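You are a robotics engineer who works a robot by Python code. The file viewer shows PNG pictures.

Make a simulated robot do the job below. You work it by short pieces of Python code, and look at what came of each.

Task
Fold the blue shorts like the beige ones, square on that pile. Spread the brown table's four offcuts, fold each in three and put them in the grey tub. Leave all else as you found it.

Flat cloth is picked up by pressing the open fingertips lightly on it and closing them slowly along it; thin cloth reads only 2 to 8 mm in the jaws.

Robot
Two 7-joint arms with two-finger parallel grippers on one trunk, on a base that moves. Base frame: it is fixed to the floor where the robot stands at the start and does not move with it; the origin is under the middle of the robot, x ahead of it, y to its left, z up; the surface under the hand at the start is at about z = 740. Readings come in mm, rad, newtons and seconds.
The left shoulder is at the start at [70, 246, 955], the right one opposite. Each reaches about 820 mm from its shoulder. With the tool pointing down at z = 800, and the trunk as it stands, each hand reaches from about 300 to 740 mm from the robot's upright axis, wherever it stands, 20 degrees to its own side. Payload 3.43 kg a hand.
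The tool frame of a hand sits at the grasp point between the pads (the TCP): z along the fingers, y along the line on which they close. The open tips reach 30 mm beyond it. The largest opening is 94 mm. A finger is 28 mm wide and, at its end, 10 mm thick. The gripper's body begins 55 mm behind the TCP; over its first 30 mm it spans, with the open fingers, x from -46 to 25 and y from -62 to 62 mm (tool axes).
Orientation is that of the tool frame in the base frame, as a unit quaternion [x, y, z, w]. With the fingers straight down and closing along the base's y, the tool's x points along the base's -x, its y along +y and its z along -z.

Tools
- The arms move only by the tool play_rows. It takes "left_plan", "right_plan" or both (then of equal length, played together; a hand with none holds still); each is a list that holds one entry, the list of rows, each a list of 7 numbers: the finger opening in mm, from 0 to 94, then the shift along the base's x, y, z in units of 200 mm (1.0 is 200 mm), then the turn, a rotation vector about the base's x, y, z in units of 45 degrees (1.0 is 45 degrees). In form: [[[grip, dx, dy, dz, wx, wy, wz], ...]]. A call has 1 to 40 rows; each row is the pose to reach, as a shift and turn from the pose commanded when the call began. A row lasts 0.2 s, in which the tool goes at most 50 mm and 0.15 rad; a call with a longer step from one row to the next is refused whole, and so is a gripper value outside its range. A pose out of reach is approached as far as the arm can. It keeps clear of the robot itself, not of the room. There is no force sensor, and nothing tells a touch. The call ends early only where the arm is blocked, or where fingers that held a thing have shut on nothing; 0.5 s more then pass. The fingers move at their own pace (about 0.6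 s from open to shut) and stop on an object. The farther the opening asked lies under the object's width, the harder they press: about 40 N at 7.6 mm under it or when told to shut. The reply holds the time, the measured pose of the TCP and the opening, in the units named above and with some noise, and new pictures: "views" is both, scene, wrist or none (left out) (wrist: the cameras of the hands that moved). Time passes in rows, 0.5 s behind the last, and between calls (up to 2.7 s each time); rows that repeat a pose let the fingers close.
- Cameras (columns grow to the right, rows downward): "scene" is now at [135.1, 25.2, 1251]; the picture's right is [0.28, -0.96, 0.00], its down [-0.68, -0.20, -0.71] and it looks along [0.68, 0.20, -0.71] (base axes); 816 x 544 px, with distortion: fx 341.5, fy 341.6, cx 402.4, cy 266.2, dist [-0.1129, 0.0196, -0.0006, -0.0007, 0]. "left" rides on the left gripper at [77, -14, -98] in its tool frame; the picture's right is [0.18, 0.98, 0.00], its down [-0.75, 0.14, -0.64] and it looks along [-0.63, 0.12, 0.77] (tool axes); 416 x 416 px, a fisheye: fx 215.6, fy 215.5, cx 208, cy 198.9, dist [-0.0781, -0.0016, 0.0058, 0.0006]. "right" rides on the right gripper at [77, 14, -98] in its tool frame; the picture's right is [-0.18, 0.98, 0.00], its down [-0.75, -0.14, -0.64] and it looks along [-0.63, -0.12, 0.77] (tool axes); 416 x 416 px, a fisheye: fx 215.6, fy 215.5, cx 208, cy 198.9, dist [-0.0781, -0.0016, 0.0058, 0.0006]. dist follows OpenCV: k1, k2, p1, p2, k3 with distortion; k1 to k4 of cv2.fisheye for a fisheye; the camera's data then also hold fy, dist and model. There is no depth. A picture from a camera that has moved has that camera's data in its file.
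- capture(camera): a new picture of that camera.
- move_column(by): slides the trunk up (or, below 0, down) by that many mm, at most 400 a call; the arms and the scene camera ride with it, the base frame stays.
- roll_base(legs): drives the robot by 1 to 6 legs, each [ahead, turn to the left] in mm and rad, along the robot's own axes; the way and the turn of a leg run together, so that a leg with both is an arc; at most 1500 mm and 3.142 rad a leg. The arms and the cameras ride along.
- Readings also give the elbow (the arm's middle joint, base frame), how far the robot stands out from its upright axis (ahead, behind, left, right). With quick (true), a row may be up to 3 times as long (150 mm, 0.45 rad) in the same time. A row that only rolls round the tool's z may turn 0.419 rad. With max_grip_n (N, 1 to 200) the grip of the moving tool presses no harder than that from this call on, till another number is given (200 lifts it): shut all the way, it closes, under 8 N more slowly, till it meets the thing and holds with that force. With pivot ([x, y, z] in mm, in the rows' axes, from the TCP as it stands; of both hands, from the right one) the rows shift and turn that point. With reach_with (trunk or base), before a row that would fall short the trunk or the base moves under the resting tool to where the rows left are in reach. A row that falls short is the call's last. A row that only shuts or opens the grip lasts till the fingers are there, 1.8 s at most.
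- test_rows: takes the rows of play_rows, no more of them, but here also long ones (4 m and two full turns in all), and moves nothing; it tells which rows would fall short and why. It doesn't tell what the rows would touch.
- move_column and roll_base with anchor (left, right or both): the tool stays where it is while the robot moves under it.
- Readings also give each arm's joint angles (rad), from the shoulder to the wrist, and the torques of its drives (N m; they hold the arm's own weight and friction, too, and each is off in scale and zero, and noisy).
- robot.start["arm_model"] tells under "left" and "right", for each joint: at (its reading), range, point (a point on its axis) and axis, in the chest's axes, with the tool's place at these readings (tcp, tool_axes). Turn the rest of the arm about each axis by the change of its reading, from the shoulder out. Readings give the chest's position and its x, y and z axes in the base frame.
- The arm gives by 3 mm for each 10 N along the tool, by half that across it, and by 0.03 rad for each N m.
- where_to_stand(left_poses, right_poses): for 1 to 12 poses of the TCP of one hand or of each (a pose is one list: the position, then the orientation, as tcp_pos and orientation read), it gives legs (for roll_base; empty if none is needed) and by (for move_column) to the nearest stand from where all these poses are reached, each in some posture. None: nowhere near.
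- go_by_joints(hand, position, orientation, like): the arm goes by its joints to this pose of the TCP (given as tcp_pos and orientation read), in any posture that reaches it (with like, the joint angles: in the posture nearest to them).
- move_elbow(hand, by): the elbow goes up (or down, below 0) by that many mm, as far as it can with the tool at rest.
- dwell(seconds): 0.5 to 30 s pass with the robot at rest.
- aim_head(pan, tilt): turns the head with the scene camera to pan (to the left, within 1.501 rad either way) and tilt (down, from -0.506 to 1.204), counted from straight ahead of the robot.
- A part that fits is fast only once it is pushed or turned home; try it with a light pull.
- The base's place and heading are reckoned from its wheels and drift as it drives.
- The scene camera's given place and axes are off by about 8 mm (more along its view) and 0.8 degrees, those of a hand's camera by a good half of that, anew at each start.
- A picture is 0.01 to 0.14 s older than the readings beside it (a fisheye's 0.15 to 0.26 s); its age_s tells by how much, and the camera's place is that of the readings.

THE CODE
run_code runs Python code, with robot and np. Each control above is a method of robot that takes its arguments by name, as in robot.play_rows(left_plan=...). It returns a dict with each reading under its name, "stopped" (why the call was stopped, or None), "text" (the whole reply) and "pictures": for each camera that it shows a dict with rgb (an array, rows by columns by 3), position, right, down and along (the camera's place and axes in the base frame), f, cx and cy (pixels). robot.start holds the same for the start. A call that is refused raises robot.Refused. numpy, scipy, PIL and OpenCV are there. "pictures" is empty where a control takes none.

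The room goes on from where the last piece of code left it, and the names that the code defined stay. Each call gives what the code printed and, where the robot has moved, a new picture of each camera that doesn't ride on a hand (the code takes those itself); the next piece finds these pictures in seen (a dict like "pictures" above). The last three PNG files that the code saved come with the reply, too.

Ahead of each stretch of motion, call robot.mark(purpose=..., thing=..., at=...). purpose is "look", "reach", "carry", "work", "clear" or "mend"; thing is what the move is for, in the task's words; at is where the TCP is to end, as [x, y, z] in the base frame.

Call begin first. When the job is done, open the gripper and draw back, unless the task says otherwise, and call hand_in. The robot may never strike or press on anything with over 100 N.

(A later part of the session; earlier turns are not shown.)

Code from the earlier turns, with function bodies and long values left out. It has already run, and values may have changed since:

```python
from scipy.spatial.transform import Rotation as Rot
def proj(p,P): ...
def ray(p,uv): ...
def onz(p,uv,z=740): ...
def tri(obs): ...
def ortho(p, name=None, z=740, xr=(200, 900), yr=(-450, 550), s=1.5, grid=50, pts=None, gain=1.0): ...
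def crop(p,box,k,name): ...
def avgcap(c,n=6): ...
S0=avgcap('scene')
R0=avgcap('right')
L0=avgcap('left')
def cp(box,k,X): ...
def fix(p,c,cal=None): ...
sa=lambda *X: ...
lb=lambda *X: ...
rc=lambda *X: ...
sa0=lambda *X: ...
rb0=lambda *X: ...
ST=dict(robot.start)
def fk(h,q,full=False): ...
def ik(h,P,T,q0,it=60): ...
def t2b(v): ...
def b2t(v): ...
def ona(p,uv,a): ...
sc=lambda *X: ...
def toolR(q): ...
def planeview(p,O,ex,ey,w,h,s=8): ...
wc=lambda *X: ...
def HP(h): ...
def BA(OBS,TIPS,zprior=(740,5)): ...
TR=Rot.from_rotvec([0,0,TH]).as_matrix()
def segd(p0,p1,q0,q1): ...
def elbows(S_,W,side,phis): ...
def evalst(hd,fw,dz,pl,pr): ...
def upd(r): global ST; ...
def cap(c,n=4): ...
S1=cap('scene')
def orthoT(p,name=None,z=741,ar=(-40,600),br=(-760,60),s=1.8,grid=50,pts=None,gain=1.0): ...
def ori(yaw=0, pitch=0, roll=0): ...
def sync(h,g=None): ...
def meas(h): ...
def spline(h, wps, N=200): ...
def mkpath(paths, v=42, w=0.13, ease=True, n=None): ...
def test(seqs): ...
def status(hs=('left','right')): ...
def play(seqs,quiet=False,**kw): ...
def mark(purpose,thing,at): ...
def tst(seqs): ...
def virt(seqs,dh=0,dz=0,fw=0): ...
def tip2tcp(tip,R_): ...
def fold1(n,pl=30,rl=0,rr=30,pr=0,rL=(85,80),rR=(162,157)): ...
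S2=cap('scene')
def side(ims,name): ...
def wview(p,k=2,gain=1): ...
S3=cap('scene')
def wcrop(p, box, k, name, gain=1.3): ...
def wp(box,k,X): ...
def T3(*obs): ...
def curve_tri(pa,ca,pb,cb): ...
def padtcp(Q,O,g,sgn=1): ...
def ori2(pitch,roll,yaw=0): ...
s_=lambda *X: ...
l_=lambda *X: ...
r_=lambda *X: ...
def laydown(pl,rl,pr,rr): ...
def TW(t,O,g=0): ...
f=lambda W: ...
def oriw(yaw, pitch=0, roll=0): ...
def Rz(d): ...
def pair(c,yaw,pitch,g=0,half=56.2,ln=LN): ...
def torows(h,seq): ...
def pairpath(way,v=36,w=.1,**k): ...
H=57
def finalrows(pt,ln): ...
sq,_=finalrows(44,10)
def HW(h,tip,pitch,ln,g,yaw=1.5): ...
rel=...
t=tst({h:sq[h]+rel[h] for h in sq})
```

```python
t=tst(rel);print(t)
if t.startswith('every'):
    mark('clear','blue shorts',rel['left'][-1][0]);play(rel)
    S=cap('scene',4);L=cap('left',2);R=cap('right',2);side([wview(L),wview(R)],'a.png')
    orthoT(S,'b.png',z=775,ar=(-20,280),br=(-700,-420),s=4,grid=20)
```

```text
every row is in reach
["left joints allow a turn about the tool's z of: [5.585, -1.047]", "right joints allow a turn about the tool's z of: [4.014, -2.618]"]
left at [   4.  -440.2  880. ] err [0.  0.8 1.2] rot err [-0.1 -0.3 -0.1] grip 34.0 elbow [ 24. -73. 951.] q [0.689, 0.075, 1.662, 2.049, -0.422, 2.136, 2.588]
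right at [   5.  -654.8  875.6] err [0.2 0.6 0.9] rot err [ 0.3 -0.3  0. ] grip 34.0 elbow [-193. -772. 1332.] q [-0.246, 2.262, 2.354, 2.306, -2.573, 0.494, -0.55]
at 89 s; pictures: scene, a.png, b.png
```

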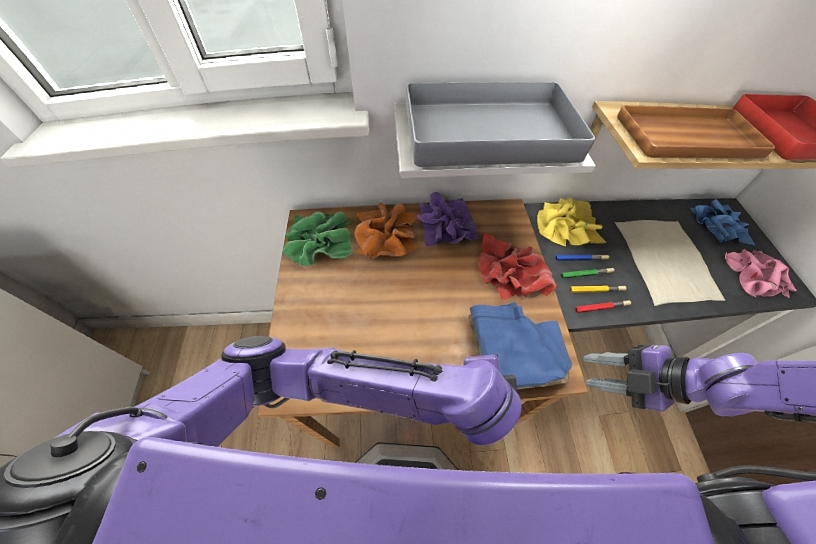

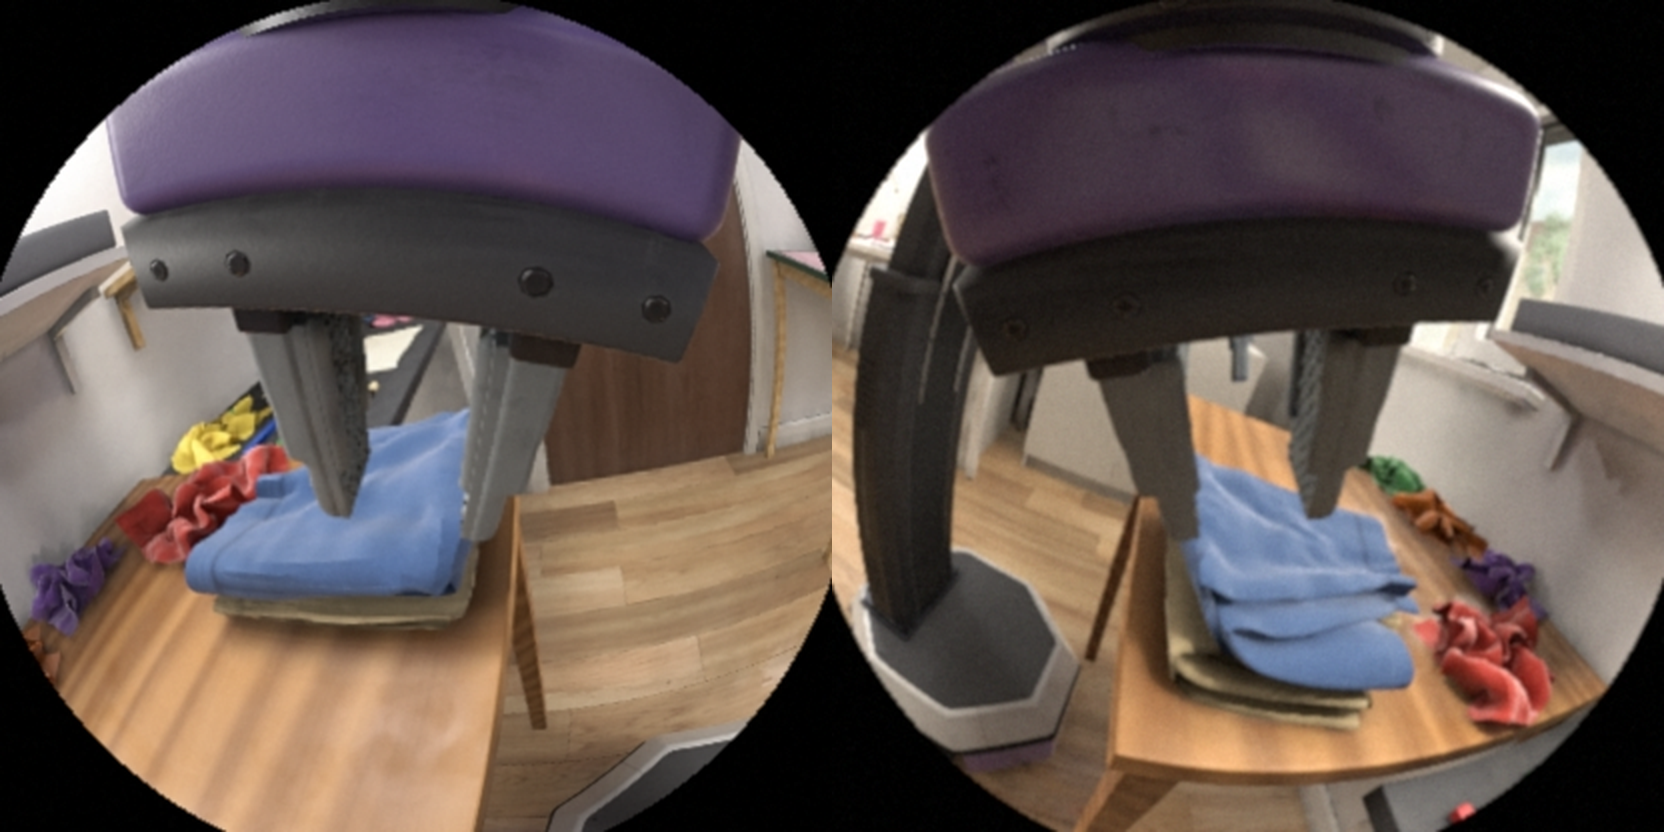

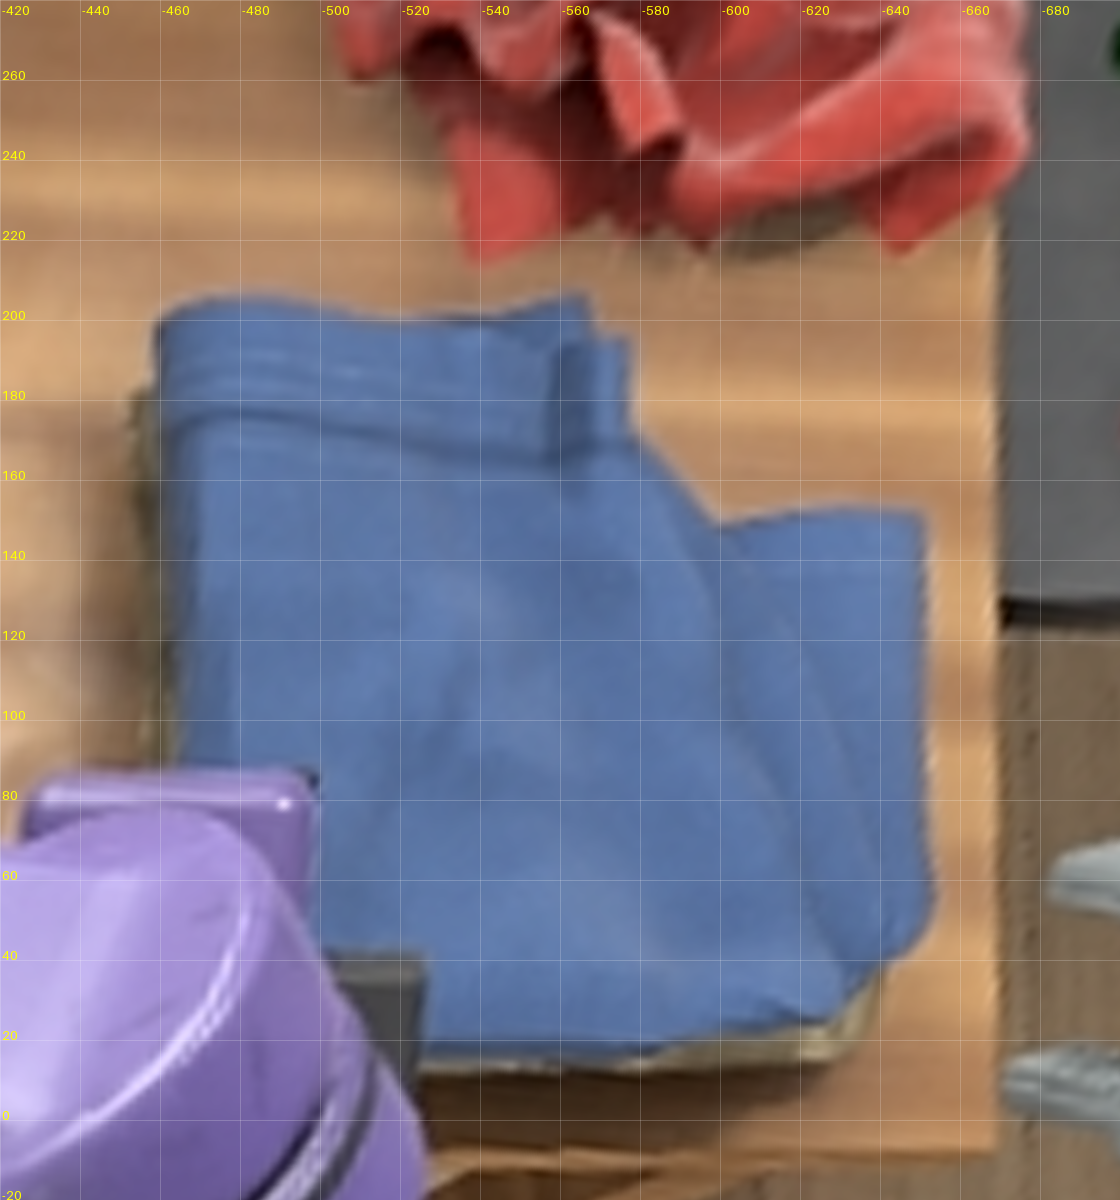

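```python
S4=cap('scene',10)
crop(S4,(275,185,425,275),10,'a.png');crop(S4,(410,185,570,305),9,'b.png');crop(S4,(385,70,605,190),7,'c.png')
```

```text
at 89 s; pictures: a.png, b.png, c.png
```

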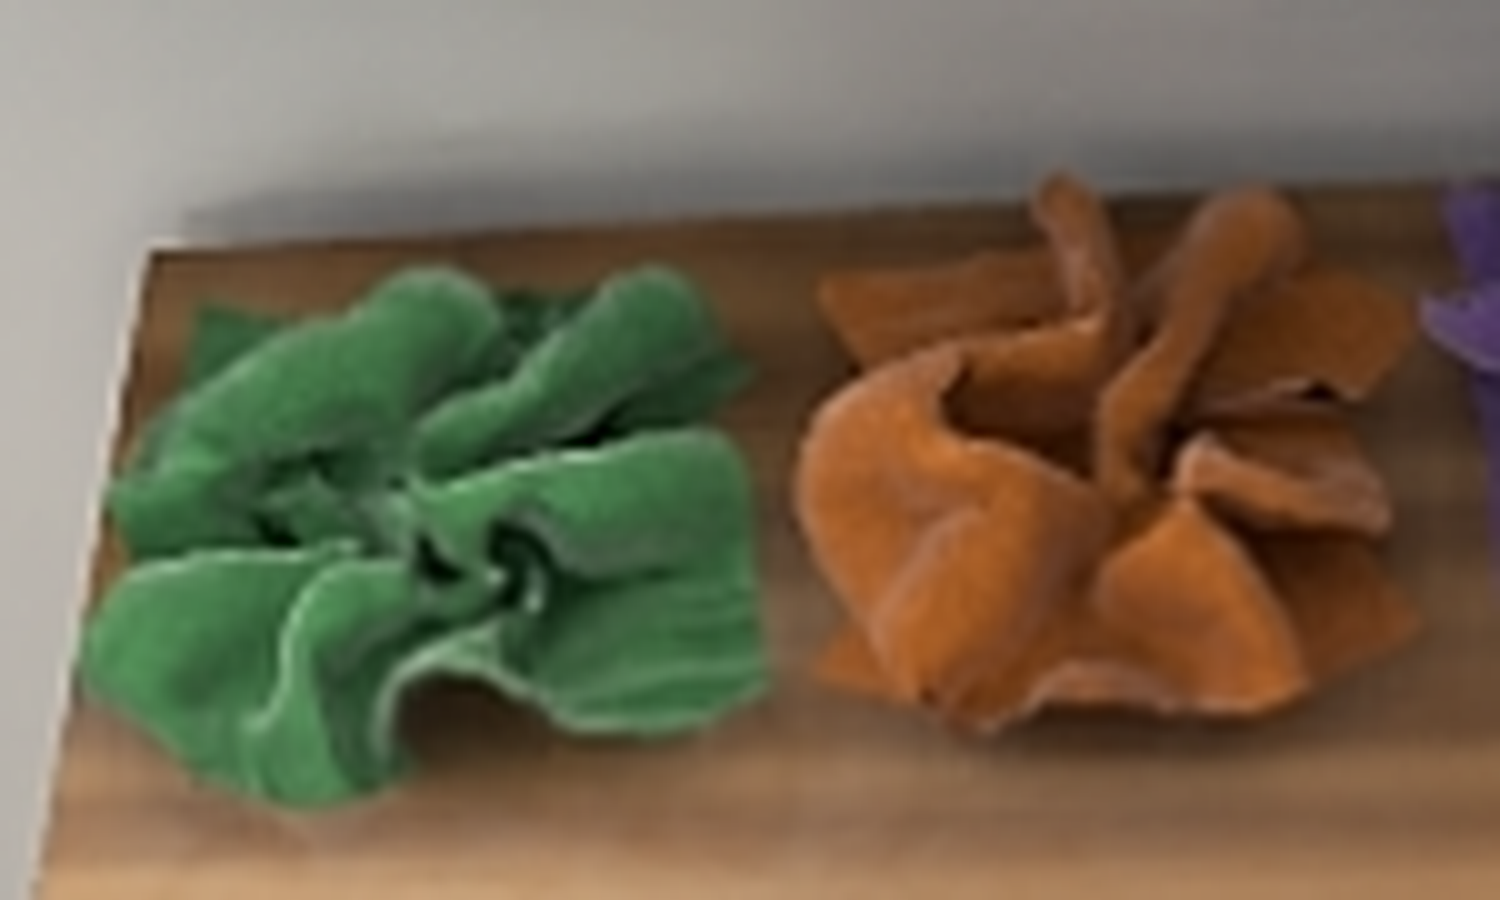

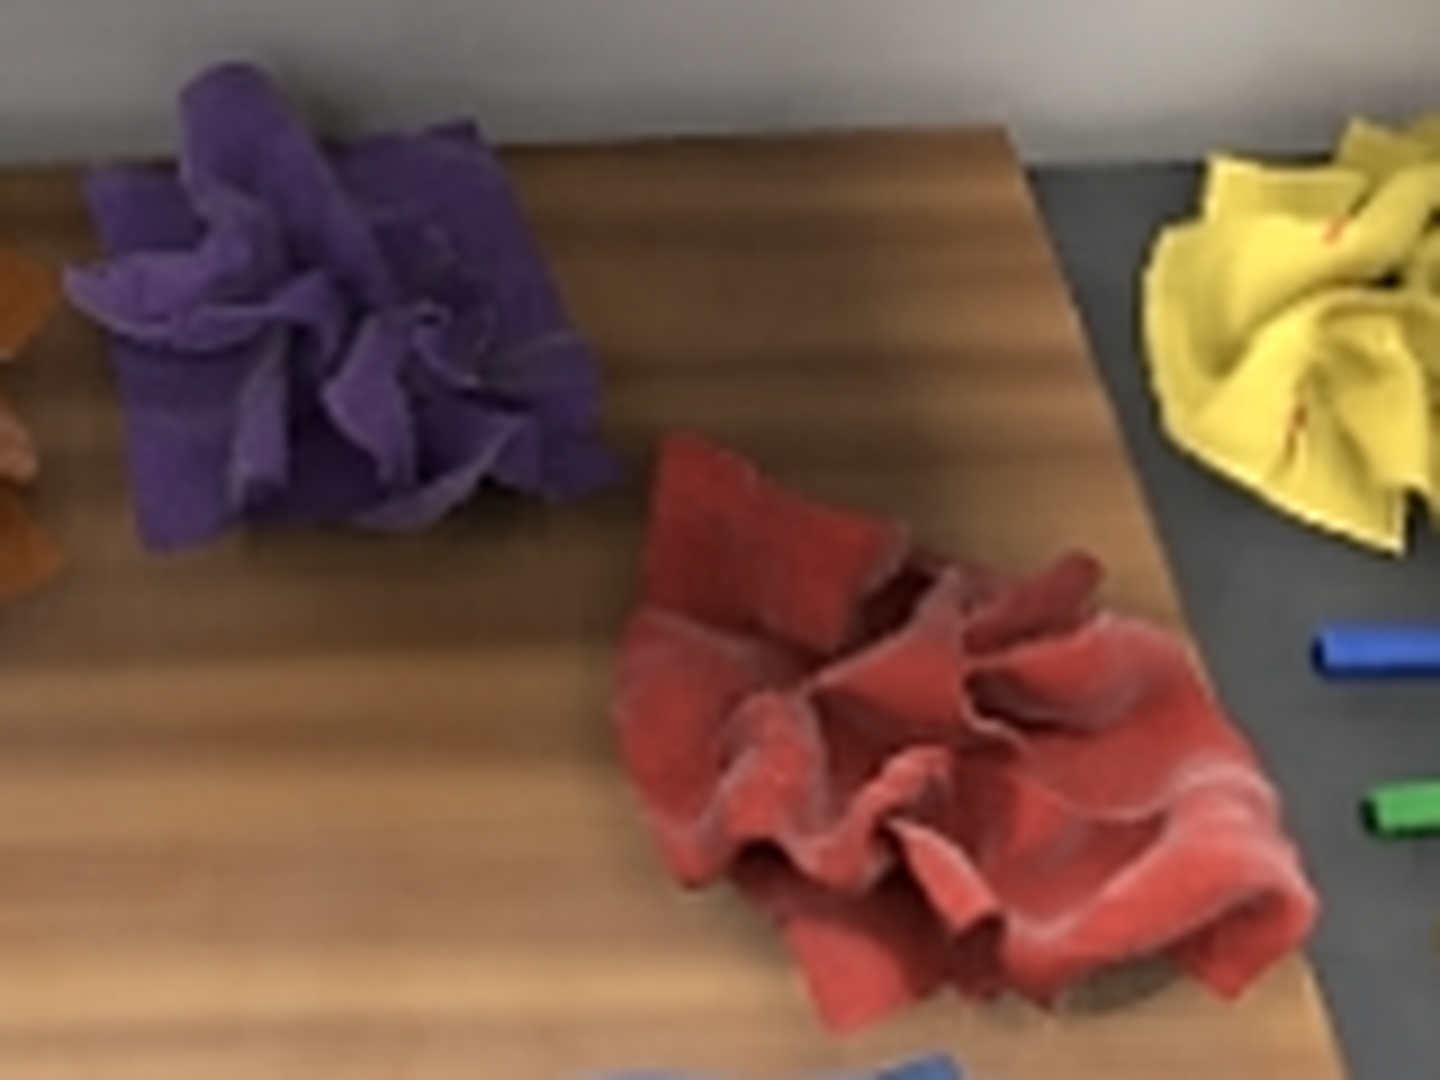

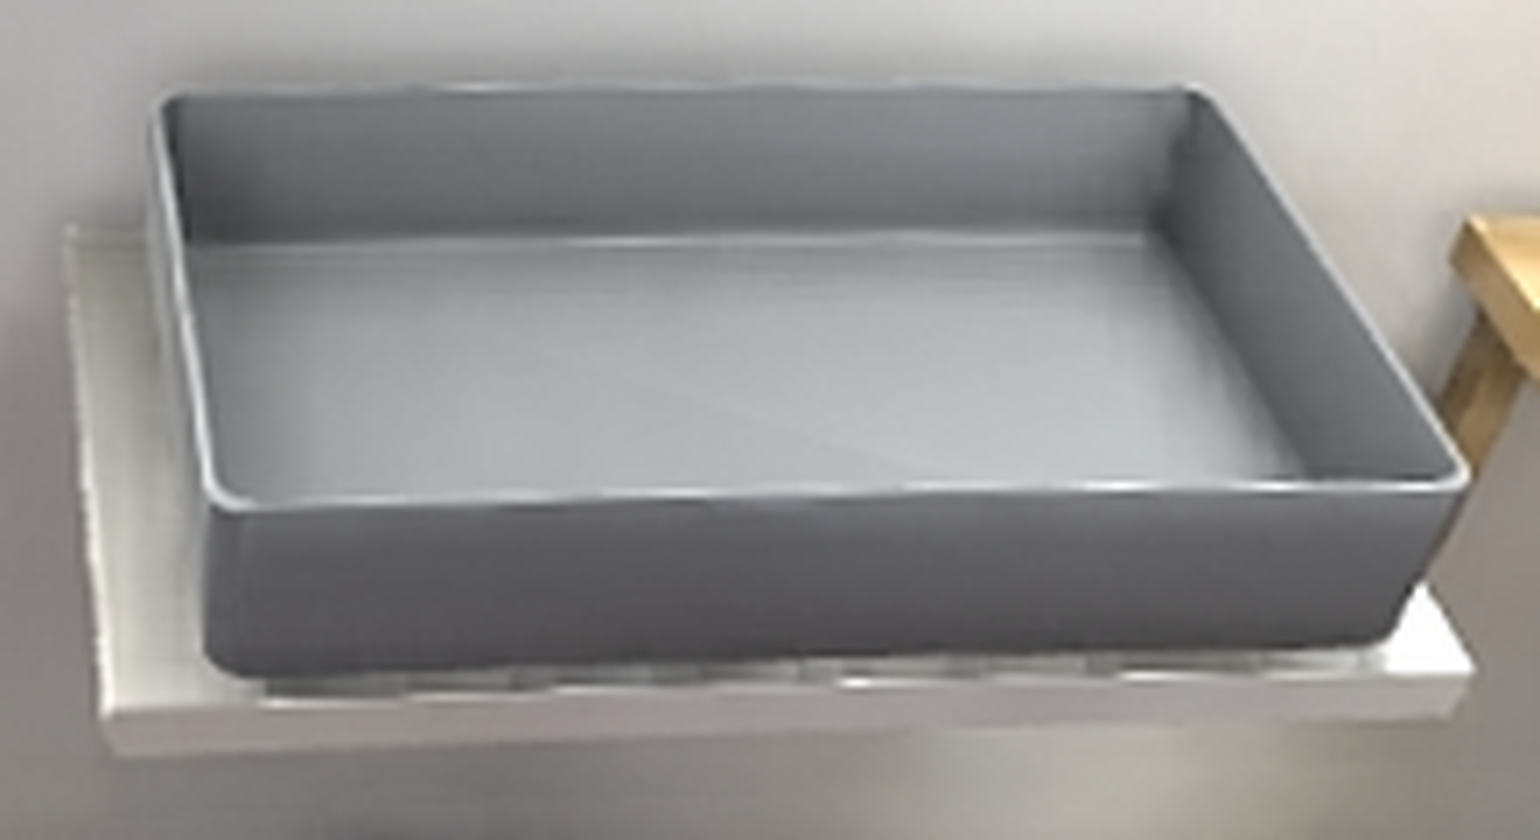

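```python
crop(S3,(455,55,700,195),6,'a.png')
crop(fix(S0,'scene'),(250,170,560,270),5,'b.png')
orthoT(S4,'c.png',z=743,ar=(200,600),br=(-720,20),s=2.2,grid=20)
```

```text
at 89 s; pictures: a.png, b.png, c.png
```

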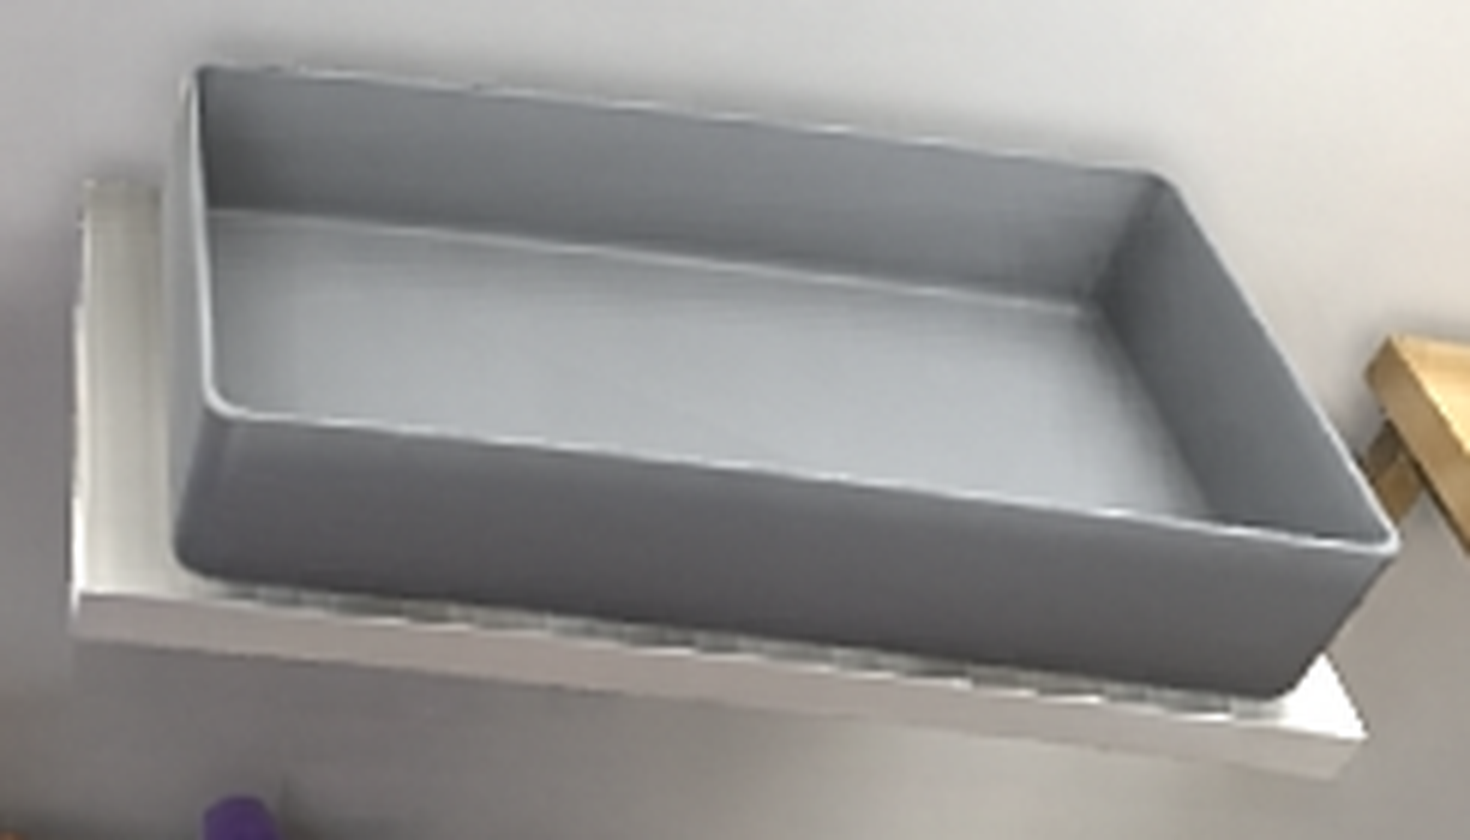

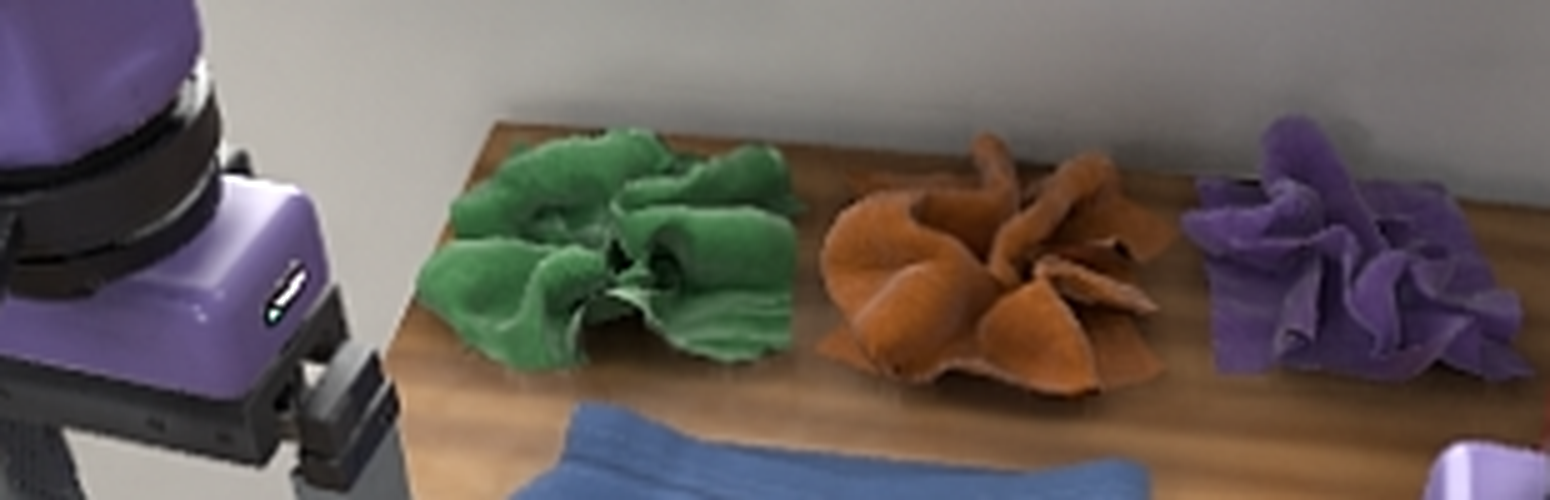

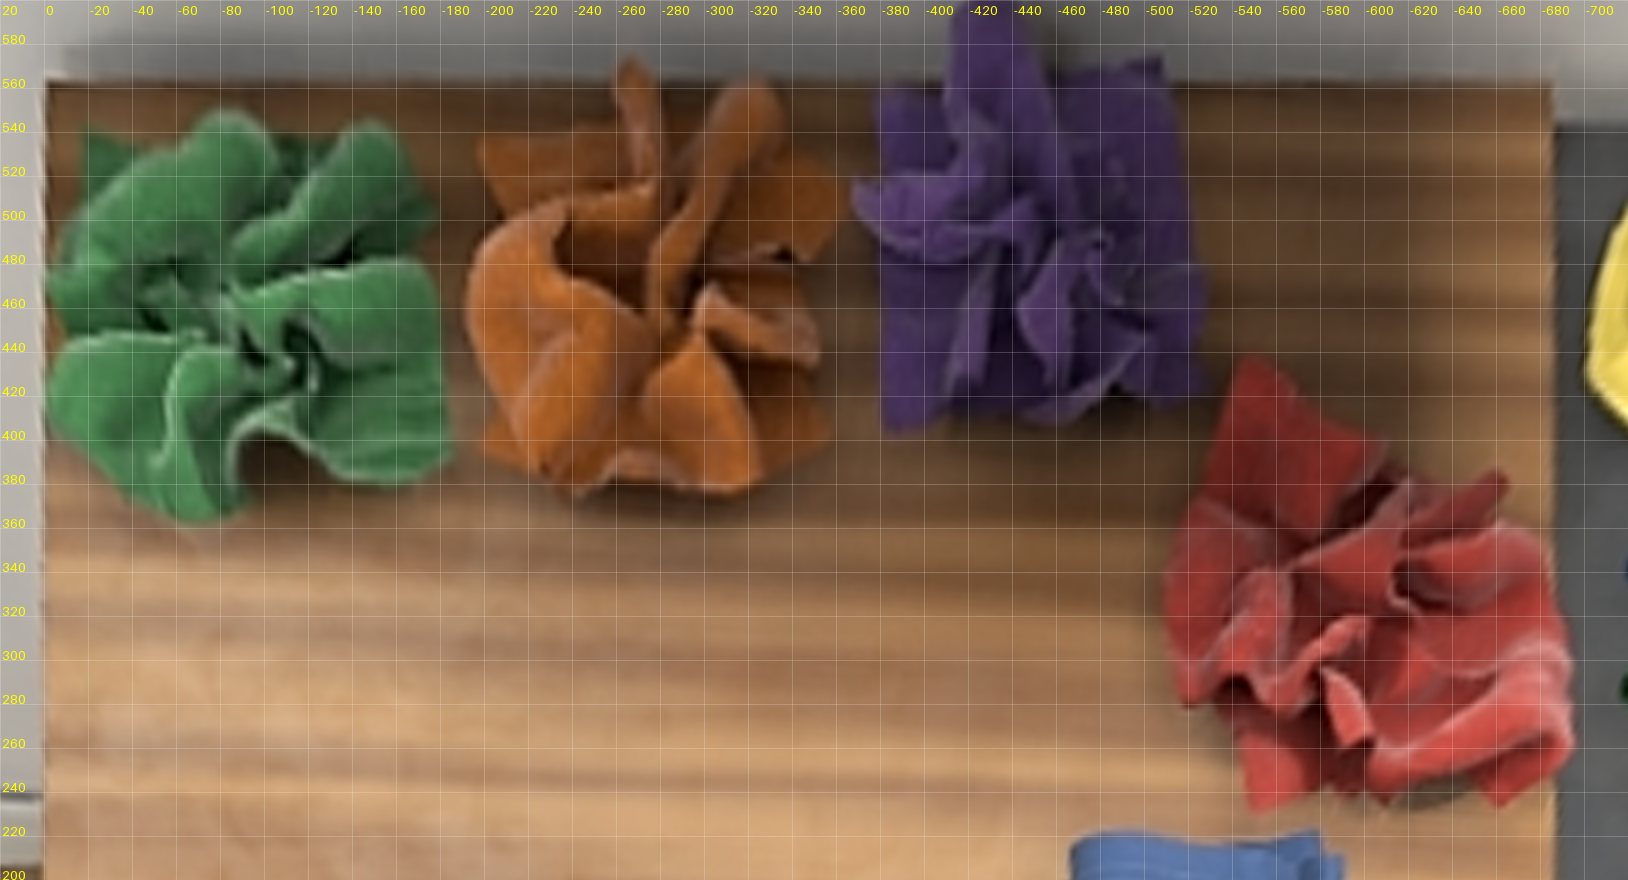

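```python
S0f=fix(S0,'scene')
c0=lambda *X:cp((470,30),4,X);c3=lambda *X:cp((455,55),6,X);c4=lambda *X:cp((385,70),7,X)
for n,a,b,c in [('shelf BL',(40,192),(85,182),(63,228)),('shelf FL',(55,358),(75,590),(102,710)),('shelf FL low',(55,395),(72,632),(110,755)),('shelf FR',(988,450),(1365,735),(1475,668)),
   ('rim BL',(118,90),(192,65),(155,97)),('rim FL',(148,207),(210,410),(215,507)),('rim FR',(1000,298),(1402,553),(1478,485)),('rim BR',(772,150),(1165,172),(1200,87)),('foot FL',(125,345),(172,572),(205,675)),('foot FR',(935,425),(1285,700),(1395,645)),('floor BR',(735,252),(1090,305),(1152,233))]:
    print(n,T3((S0f,c0(*a)),(S3,c3(*b)),(S4,c4(*c))))
print('cream',[b2t(onz(S4,u,z)[0]).round() for z in(741,700) for u in[(615,222),(676,222),(724,300),(654,305)]])
print('cream tri',T3((S4,(615,222)),(S1,(622,209)),(S2,(686,249))),T3((S4,(724,300)),(S1,(737,291)),(S2,(804,353))),T3((S4,(654,305)),(S1,(665,294)),(S2,(723,343))))
```

```text
shelf BL (array([ 584.2, -313.5, 1046.9]), [0.1, 0.2, 0.1])
shelf FL (array([ 345.6, -312.5, 1048.7]), [0.4, 0.4, 0.1])
shelf FL low (array([ 345.6, -314.2, 1033.7]), [0.8, 1.0, 0.4])
shelf FR (array([ 345.5, -688.8, 1049.9]), [0.1, 0.7, 0.7])
rim BL (array([ 554.2, -341.6, 1104.9]), [1.8, 1.1, 0.8])
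rim FL (array([ 349.9, -340. , 1106.6]), [0.3, 0.6, 0.9])
rim FR (array([ 351.8, -666. , 1105.4]), [1.0, 0.6, 1.6])
rim BR (array([ 556.2, -664.4, 1105. ]), [0.4, 0.4, 0.5])
foot FL (array([ 351.5, -339.5, 1053.7]), [0.6, 0.7, 0.2])
foot FR (array([ 347.9, -662.6, 1056.2]), [1.1, 2.2, 1.1])
floor BR (array([ 554.9, -664.2, 1056.4]), [1.4, 1.7, 0.6])
cream [array([ 458., -947.,  741.]), array([  449., -1152.,   741.]), array([  181., -1151.,   741.]), array([ 185., -938.,  741.]), array([ 492., -984.,  700.]), array([  483., -1201.,   700.]), array([  199., -1200.,   700.]), array([ 204., -974.,  700.])]
cream tri (array([ 446.1, -932.8,  755.6]), [0.6, 2.1, 1.9]) (array([  176.6, -1140.6,   749.4]), [0.5, 3.2, 2.8]) (array([ 142.3, -851.3,  835.4]), [1.1, 2.7, 1.9])
at 89 s; pictures: none, as the robot has not moved
```

```python
R=cap('right',4);L=cap('left',4)
# base corners seen at the start by both hand cameras and the head
R0f=fix(R0,'right');L0f=fix(L0,'left')
h2=lambda *X:(X[0]/2-.5,X[1]/2-.5)
print('front-left top',tri([(R0f,h2(503,91)),(L0f,h2(248,72))]))
print('front-right top',tri([(R0f,h2(398,100)),(L0f,h2(203,20))]))
for z in(200,250,300): print(z,[onz(R0f,h2(*u),z)[0].round() for u in[(398,100),(503,91),(558,28),(313,62),(300,10)]],[onz(L0f,h2(*u),z)[0].round() for u in[(248,72),(350,73),(443,22)]])
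print('legs',[b2t(onz(S0f,u,0)[0]).round() for u in[(346,484),(538,511)]])
side([wview(R,2,1.3),wview(L,2)],'a.png')
print(ST['stands out'])
```

```text
front-left top (array([267.76046583,  33.55034837, 508.04582816]), [9.2, 9.2])
front-right top (array([216.8016864 , -77.56316662, 484.07317539]), [40.3, 40.3])
200 [array([ 244., -105.,  200.]), array([250.,  95., 200.]), array([ 97., 234., 200.]), array([ 113., -244.,  200.]), array([ -27., -246.,  200.])] [array([253., -94., 200.]), array([257., 110., 200.]), array([116., 254., 200.])]
250 [array([ 246., -103.,  250.]), array([251.,  85., 250.]), array([108., 216., 250.]), array([ 123., -234.,  250.]), array([  -9., -236.,  250.])] [array([257., -73., 250.]), array([261., 118., 250.]), array([128., 253., 250.])]
300 [array([ 248., -100.,  300.]), array([253.,  75., 300.]), array([118., 198., 300.]), array([ 132., -224.,  300.]), array([   9., -225.,  300.])] [array([261., -53., 300.]), array([264., 126., 300.]), array([140., 252., 300.])]
legs [array([ 13., -36.,   0.]), array([  12., -658.,    0.])]
[350.0, 270.0, 310.0, 550.0]
at 89 s; pictures: a.png
```

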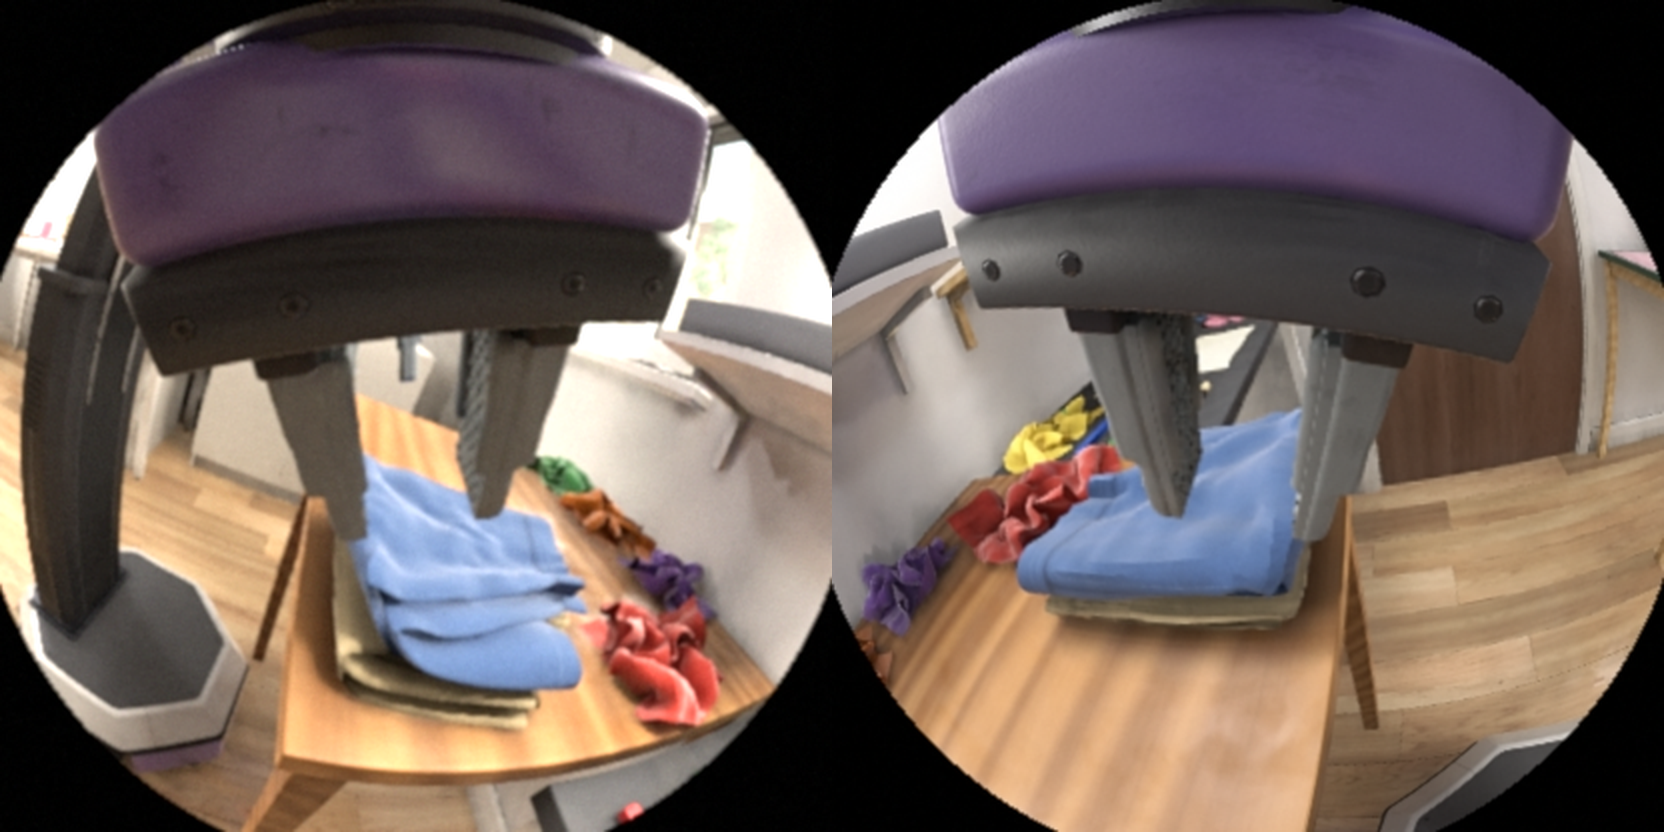

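```python
def margin(h,st,tip,O):
    a,b,hd,zc=st; Rr=Rz(hd); W=Rr.T@(np.array(tip,float)-O[:,2]*220-[a,b,zc]); sg=1 if h=='left' else -1
    S_=np.array([70,246*sg,0.]); d=np.linalg.norm(W-S_)
    m=min(d-285,615-d)
    if d>=626 or d<60: return m
    u=(W-S_)/d; al=(291**2-336**2+d*d)/(2*d); r=np.sqrt(max(291**2-al**2,0))
    ymax=(u*al)[1]*sg+r*np.sqrt(1-u[1]**2)
    m=min(m,ymax+291*np.sin(.33))
    # wrist against the chest
    if abs(W[1])<260 and W[2]>-170: m=min(m,W[0]-170)
    return m
def poses(bw,a0,pt):
    P=[]
    for h,s in(('left',1),('right',-1)):
        y=270 if s>0 else 90; b=bw+88*s
        P+=[(h,'near',[a0+12,b,742],oriw(y)),(h,'f1end',[a0+170,b,755],oriw(y,-38)),(h,'f1top',[a0+90,b,815],oriw(y,-15)),(h,'far',[a0+258,b,742],oriw(y)),(h,'f2end',[a0+100,b,758],oriw(y,40)),
            (h,'hang',[a0+235,b,1015],oriw(y,20)),(h,'tubfar',[502,-503+88*s,1060],oriw(y,pt,-8*s)),(h,'tubover',[490,-503+88*s,1160],oriw(y,pt+8,-8*s))]
    P+=[('left','red',[245,-555,742],oriw(270,0,-10)),('right','red',[245,-655,742],oriw(90,0,10)),('left','purple',[415,-392,742],oriw(270,22,-5)),('right','purple',[428,-520,742],oriw(90,22,5)),
        ('left','green',[385,-60,742],oriw(270)),('right','green',[400,-172,742],oriw(90,15,10)),('left','orange',[402,-207,742],oriw(270,10)),('right','orange',[408,-345,742],oriw(90,20))]
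    return P
out=[]
for bw in(-250,-300):
  for a0 in(60,85):
    P=poses(bw,a0,20)
    for a in(-200,-175,-150,-125):
      for b in(-290,-320,-350):
        for hd in(-20,-12,-5,0):
          for zc in(1100,1175,1240):
            ms=[margin(h,(a,b,hd,zc),t,O) for h,n,t,O in P]; i=int(np.argmin(ms)); out.append((round(ms[i]),bw,a0,a,b,hd,zc,P[i][0],P[i][1]))
for o in sorted(out)[::-1][:25]: print(o)
print(b2t(ST['chest position']))
```

```text
(-12, -250, 85, -125, -290, 0, 1240, 'left', 'red')
(-12, -250, 60, -125, -290, 0, 1240, 'left', 'red')
(-12, -300, 85, -125, -290, 0, 1240, 'left', 'red')
(-12, -300, 85, -125, -350, 0, 1175, 'right', 'green')
(-12, -300, 60, -125, -290, 0, 1240, 'left', 'red')
(-15, -300, 60, -125, -350, 0, 1175, 'left', 'near')
(-17, -250, 85, -125, -290, -12, 1240, 'right', 'f1end')
(-17, -250, 85, -125, -350, 0, 1175, 'left', 'near')
(-17, -300, 85, -125, -290, -12, 1240, 'right', 'green')
(-17, -300, 60, -125, -290, -12, 1240, 'right', 'green')
(-18, -250, 85, -175, -350, 0, 1175, 'right', 'green')
(-18, -250, 60, -175, -350, 0, 1175, 'right', 'green')
(-18, -300, 85, -125, -320, -5, 1175, 'right', 'green')
(-18, -300, 85, -175, -350, 0, 1175, 'right', 'green')
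(-18, -300, 60, -125, -320, -5, 1175, 'right', 'green')
(-18, -300, 60, -175, -350, 0, 1175, 'right', 'green')
(-19, -250, 85, -150, -350, -5, 1175, 'right', 'green')
(-19, -250, 85, -175, -320, -5, 1175, 'right', 'green')
(-19, -250, 60, -175, -320, -5, 1175, 'right', 'green')
(-19, -300, 85, -150, -350, -5, 1175, 'right', 'green')
(-19, -300, 85, -175, -320, -5, 1175, 'right', 'green')
(-19, -300, 60, -150, -350, -5, 1175, 'right', 'green')
(-19, -300, 60, -175, -320, -5, 1175, 'right', 'green')
(-22, -250, 85, -125, -320, -5, 1175, 'left', 'near')
(-23, -300, 85, -200, -320, -5, 1100, 'left', 'tubfar')
[-260.58583358 -276.38130063 1173.8       ]
at 89 s; pictures: none, as the robot has not moved
```

```python
groups={'work':('near','f1end','f1top','far','f2end','hang'),'tub':('tubfar','tubover'),'red':('red',),'purple':('purple',),'green':('green',),'orange':('orange',)}
for ax in[(-152,-292),(-180,-288)]:
  for bw,a0 in[(-270,70),(-300,70)]:
    P=poses(bw,a0,15);print(ax,bw,a0)
    for g_,ns in groups.items():
        if bw==-300 and g_!='work': continue
        print(' ',g_)
        for zc in(1100,1175,1240):
            print('    ',zc,[(hd,round(min(margin(h,ax+(hd,zc),t,O) for h,n,t,O in P if n in ns))) for hd in(-25,-18,-12,-7,0,8,15)])
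```

```text
(-152, -292) -270 70
  work
     1100 [(-25, -111), (-18, -90), (-12, -71), (-7, -56), (0, -38), (8, -32), (15, -54)]
     1175 [(-25, -50), (-18, -32), (-12, -17), (-7, -3), (0, 16), (8, 16), (15, -3)]
     1240 [(-25, -59), (-18, -34), (-12, -12), (-7, 7), (0, 33), (8, 15), (15, -11)]
  tub
     1100 [(-25, -50), (-18, -20), (-12, 6), (-7, -5), (0, -35), (8, -67), (15, -94)]
     1175 [(-25, -35), (-18, -4), (-12, 22), (-7, 11), (0, -27), (8, -52), (15, -80)]
     1240 [(-25, -28), (-18, 3), (-12, 29), (-7, 18), (0, -13), (8, -46), (15, -74)]
  red
     1100 [(-25, 117), (-18, 74), (-12, 29), (-7, -8), (0, -59), (8, -118), (15, -22)]
     1175 [(-25, 91), (-18, 60), (-12, 14), (-7, -24), (0, -81), (8, -23), (15, -42)]
     1240 [(-25, 61), (-18, 36), (-12, -12), (-7, -58), (0, -24), (8, -47), (15, -67)]
  purple
     1100 [(-25, 55), (-18, 84), (-12, 110), (-7, 93), (0, 65), (8, 0), (15, -61)]
     1175 [(-25, 30), (-18, 58), (-12, 82), (-7, 66), (0, 39), (8, -26), (15, -15)]
     1240 [(-25, 1), (-18, 28), (-12, 51), (-7, 36), (0, 10), (8, -18), (15, -42)]
  green
     1100 [(-25, -34), (-18, -113), (-12, -45), (-7, 1), (0, 57), (8, 90), (15, 64)]
     1175 [(-25, -56), (-18, -33), (-12, -12), (-7, -27), (0, 33), (8, 64), (15, 40)]
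     1240 [(-25, -80), (-18, -58), (-12, -38), (-7, -20), (0, 4), (8, 35), (15, 13)]
  orange
     1100 [(-25, -6), (-18, 51), (-12, 84), (-7, 104), (0, 120), (8, 86), (15, 57)]
     1175 [(-25, -31), (-18, 31), (-12, 58), (-7, 77), (0, 94), (8, 62), (15, 34)]
     1240 [(-25, -18), (-18, -3), (-12, 28), (-7, 47), (0, 64), (8, 33), (15, 6)]
(-152, -292) -300 70
  work
     1100 [(-25, -94), (-18, -73), (-12, -54), (-7, -38), (0, -30), (8, -50), (15, -73)]
     1175 [(-25, -38), (-18, -18), (-12, -3), (-7, 11), (0, 23), (8, 0), (15, -18)]
     1240 [(-25, -51), (-18, -26), (-12, -4), (-7, 15), (0, 37), (8, 7), (15, -19)]
(-180, -288) -270 70
  work
     1100 [(-25, -96), (-18, -74), (-12, -56), (-7, -42), (0, -23), (8, -24), (15, -43)]
     1175 [(-25, -55), (-18, -29), (-12, -5), (-7, 13), (0, 32), (8, 21), (15, -7)]
     1240 [(-25, -82), (-18, -56), (-12, -34), (-7, -15), (0, 12), (8, -9), (15, -36)]
  tub
     1100 [(-25, -77), (-18, -47), (-12, -22), (-7, -30), (0, -60), (8, -92), (15, -120)]
     1175 [(-25, -63), (-18, -32), (-12, -6), (-7, -14), (0, -45), (8, -78), (15, -106)]
     1240 [(-25, -57), (-18, -26), (-12, 1), (-7, -8), (0, -38), (8, -72), (15, -100)]
  red
     1100 [(-25, 101), (-18, 68), (-12, 20), (-7, -21), (0, -79), (8, -21), (15, -42)]
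     1175 [(-25, 75), (-18, 48), (-12, 1), (-7, -44), (0, -16), (8, -42), (15, -62)]
     1240 [(-25, 46), (-18, 20), (-12, -36), (-7, -18), (0, -41), (8, -66), (15, -86)]
  purple
     1100 [(-25, 28), (-18, 58), (-12, 83), (-7, 69), (0, 41), (8, -30), (15, -17)]
     1175 [(-25, 4), (-18, 32), (-12, 57), (-7, 44), (0, 16), (8, -14), (15, -39)]
     1240 [(-25, -24), (-18, 4), (-12, 27), (-7, 15), (0, -12), (8, -40), (15, -65)]
  green
     1100 [(-25, -56), (-18, -31), (-12, -84), (-7, -21), (0, 38), (8, 67), (15, 37)]
     1175 [(-25, -76), (-18, -53), (-12, -31), (-7, -13), (0, 14), (8, 43), (15, 14)]
     1240 [(-25, -100), (-18, -77), (-12, -56), (-7, -39), (0, -13), (8, 16), (15, -12)]
  orange
     1100 [(-25, -36), (-18, 30), (-12, 60), (-7, 81), (0, 94), (8, 60), (15, 30)]
     1175 [(-25, -14), (-18, 3), (-12, 35), (-7, 55), (0, 69), (8, 36), (15, 8)]
     1240 [(-25, -40), (-18, -15), (-12, 7), (-7, 26), (0, 40), (8, 9), (15, -18)]
(-180, -288) -300 70
  work
     1100 [(-25, -81), (-18, -57), (-12, -39), (-7, -25), (0, -19), (8, -42), (15, -61)]
     1175 [(-25, -48), (-18, -21), (-12, 3), (-7, 23), (0, 35), (8, 12), (15, -15)]
     1240 [(-25, -75), (-18, -49), (-12, -26), (-7, -7), (0, 14), (8, -17), (15, -43)]
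at 89 s; pictures: none, as the robot has not moved
```

```python
def chestT():
    return np.array(ST['chest position']),np.array(ST['chest axes']).T
def ikT(h,P,O,q0,dz=0):
    c,A=chestT(); return ik(h,A.T@(t2b(P)-c-[0,0,dz]),A.T@TR@O,q0,200)
def fkT(h,q,dz=0):
    c,A=chestT(); p,T,pts,ax=fk(h,q,True); f=lambda x:b2t(A@x+c+[0,0,dz]); return f(p),TR.T@A@T,np.array([f(x) for x in pts])
tgt=[130,-660,935];Ot=oriw(99,0,10)
qt,e1,e2=ikT('right',tgt,Ot,[1.2,1.1,1.7,2.2,-1.5,-1.3,-0.2],50);print(qt.round(2),e1,e2)
q0=np.array(ST['right_joint angles'])
for t in np.linspace(0,1,9):
    p,T,pts=fkT('right',q0+(qt-q0)*t,50);print(round(t,2),'tcp',p.round(),'z',T[:,2].round(2),'elbow',pts[3].round(),'wrist',pts[5].round())
```

```text
[ 1.19  1.36  1.69  1.95 -1.12 -1.54 -0.85] 0.007046378559786004 1.5719225502561953e-05
0.0 tcp [   5. -655.  926.] z [ 0.41  0.51 -0.75] elbow [-192. -772. 1382.] wrist [ -73. -753. 1069.]
0.12 tcp [  38. -702.  921.] z [ 0.54  0.32 -0.78] elbow [-228. -786. 1362.] wrist [ -64. -764. 1069.]
0.25 tcp [  59. -738.  915.] z [ 0.58  0.16 -0.8 ] elbow [-253. -798. 1334.] wrist [ -51. -769. 1067.]
0.38 tcp [  72. -757.  905.] z [ 0.55  0.06 -0.83] elbow [-266. -807. 1301.] wrist [ -32. -770. 1064.]
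0.5 tcp [  83. -758.  895.] z [ 0.48  0.03 -0.88] elbow [-268. -814. 1268.] wrist [  -7. -764. 1062.]
0.62 tcp [  95. -743.  890.] z [ 0.38  0.06 -0.93] elbow [-257. -818. 1238.] wrist [  24. -754. 1066.]
0.75 tcp [ 108. -717.  894.] z [ 0.26  0.11 -0.96] elbow [-237. -820. 1214.] wrist [  59. -738. 1076.]
0.88 tcp [ 120. -687.  909.] z [ 0.13  0.16 -0.98] elbow [-208. -819. 1199.] wrist [  95. -718. 1095.]
1.0 tcp [ 130. -660.  935.] z [-0.    0.17 -0.98] elbow [-174. -815. 1194.] wrist [ 130. -693. 1122.]
at 89 s; pictures: none, as the robot has not moved
```

```python
mark('reach','red offcut',[245,-655,830])
upd(robot.move_column(by=50))
r=upd(robot.go_by_joints(hand='right',position=list(t2b(tgt)),orientation=list(Rot.from_matrix(TR@Ot).as_quat()),like=list(qt)))
sync('left');sync('right');status()
r=upd(robot.roll_base(legs=[[112,np.radians(-9)]]))
print(r['text'])
sync('left');sync('right');status()
def stance():
    c,A=chestT(); f=TR.T@A[:,0]; return b2t(c).round(1),round(np.degrees(np.arctan2(f[1],f[0])),1)
print(stance())
S=cap('scene');orthoT(S,'a.png')
```

```text
left at [   3.4 -441.   929.6] err [0. 0. 0.] rot err [0. 0. 0.] grip 34.0 elbow [  24.  -73. 1001.] q [0.688, 0.075, 1.662, 2.047, -0.424, 2.133, 2.588]
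right at [ 129.7 -660.1  934.9] err [0. 0. 0.] rot err [0. 0. 0.] grip 34.0 elbow [-174. -815. 1192.] q [1.152, 1.354, 1.737, 1.944, -1.127, -1.55, -0.841]
clock: 94.4
left_tcp_pos: [443.1, -181.1, 928.9]
left_orientation: [0.709, 0.666, 0.013, 0.232]
left_grip_width: 34.0
left_joint angles: [0.686, 0.073, 1.662, 2.047, -0.424, 2.133, 2.588]
left_joint torques: [8.92, -5.54, 4.93, 5.82, -0.3, -0.34, -0.04]
left_elbow: [473.0, 186.0, 1001.0]
right_tcp_pos: [563.4, -404.1, 933.7]
right_orientation: [0.749, -0.657, -0.056, -0.067]
right_grip_width: 34.0
right_joint angles: [1.152, 1.353, 1.737, 1.943, -1.129, -1.548, -0.843]
right_joint torques: [12.54, 1.61, 6.09, 1.32, 0.1, 0.06, -0.07]
right_elbow: [253.0, -549.0, 1192.0]
trunk travel left (down, up): [-804.0, 36.0]
robot x, y, heading: [183.6, -7.7, -0.161]
stands out: [500.0, 270.0, 310.0, 590.0]
chest position: [183.9, -9.7, 1224.2]
chest axes: [[0.9875, -0.1578, -0.0018], [0.1578, 0.9875, 0.0008], [0.0017, -0.001, 1.0]]
head pan, tilt: [0.079, 0.977]
left at [  84.  -504.8  928.9] err [0. 0. 0.] rot err [0. 0. 0.] grip 34.0 elbow [ 161. -145. 1001.] q [0.686, 0.073, 1.662, 2.047, -0.424, 2.133, 2.588]
right at [ 174.4 -741.5  933.7] err [0. 0. 0.] rot err [0. 0. 0.] grip 34.0 elbow [-152. -845. 1192.] q [1.152, 1.353, 1.737, 1.943, -1.129, -1.548, -0.843]
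(array([-150.8, -301.3, 1224.2]), np.float64(-16.5))
at 94 s; pictures: scene, a.png
```

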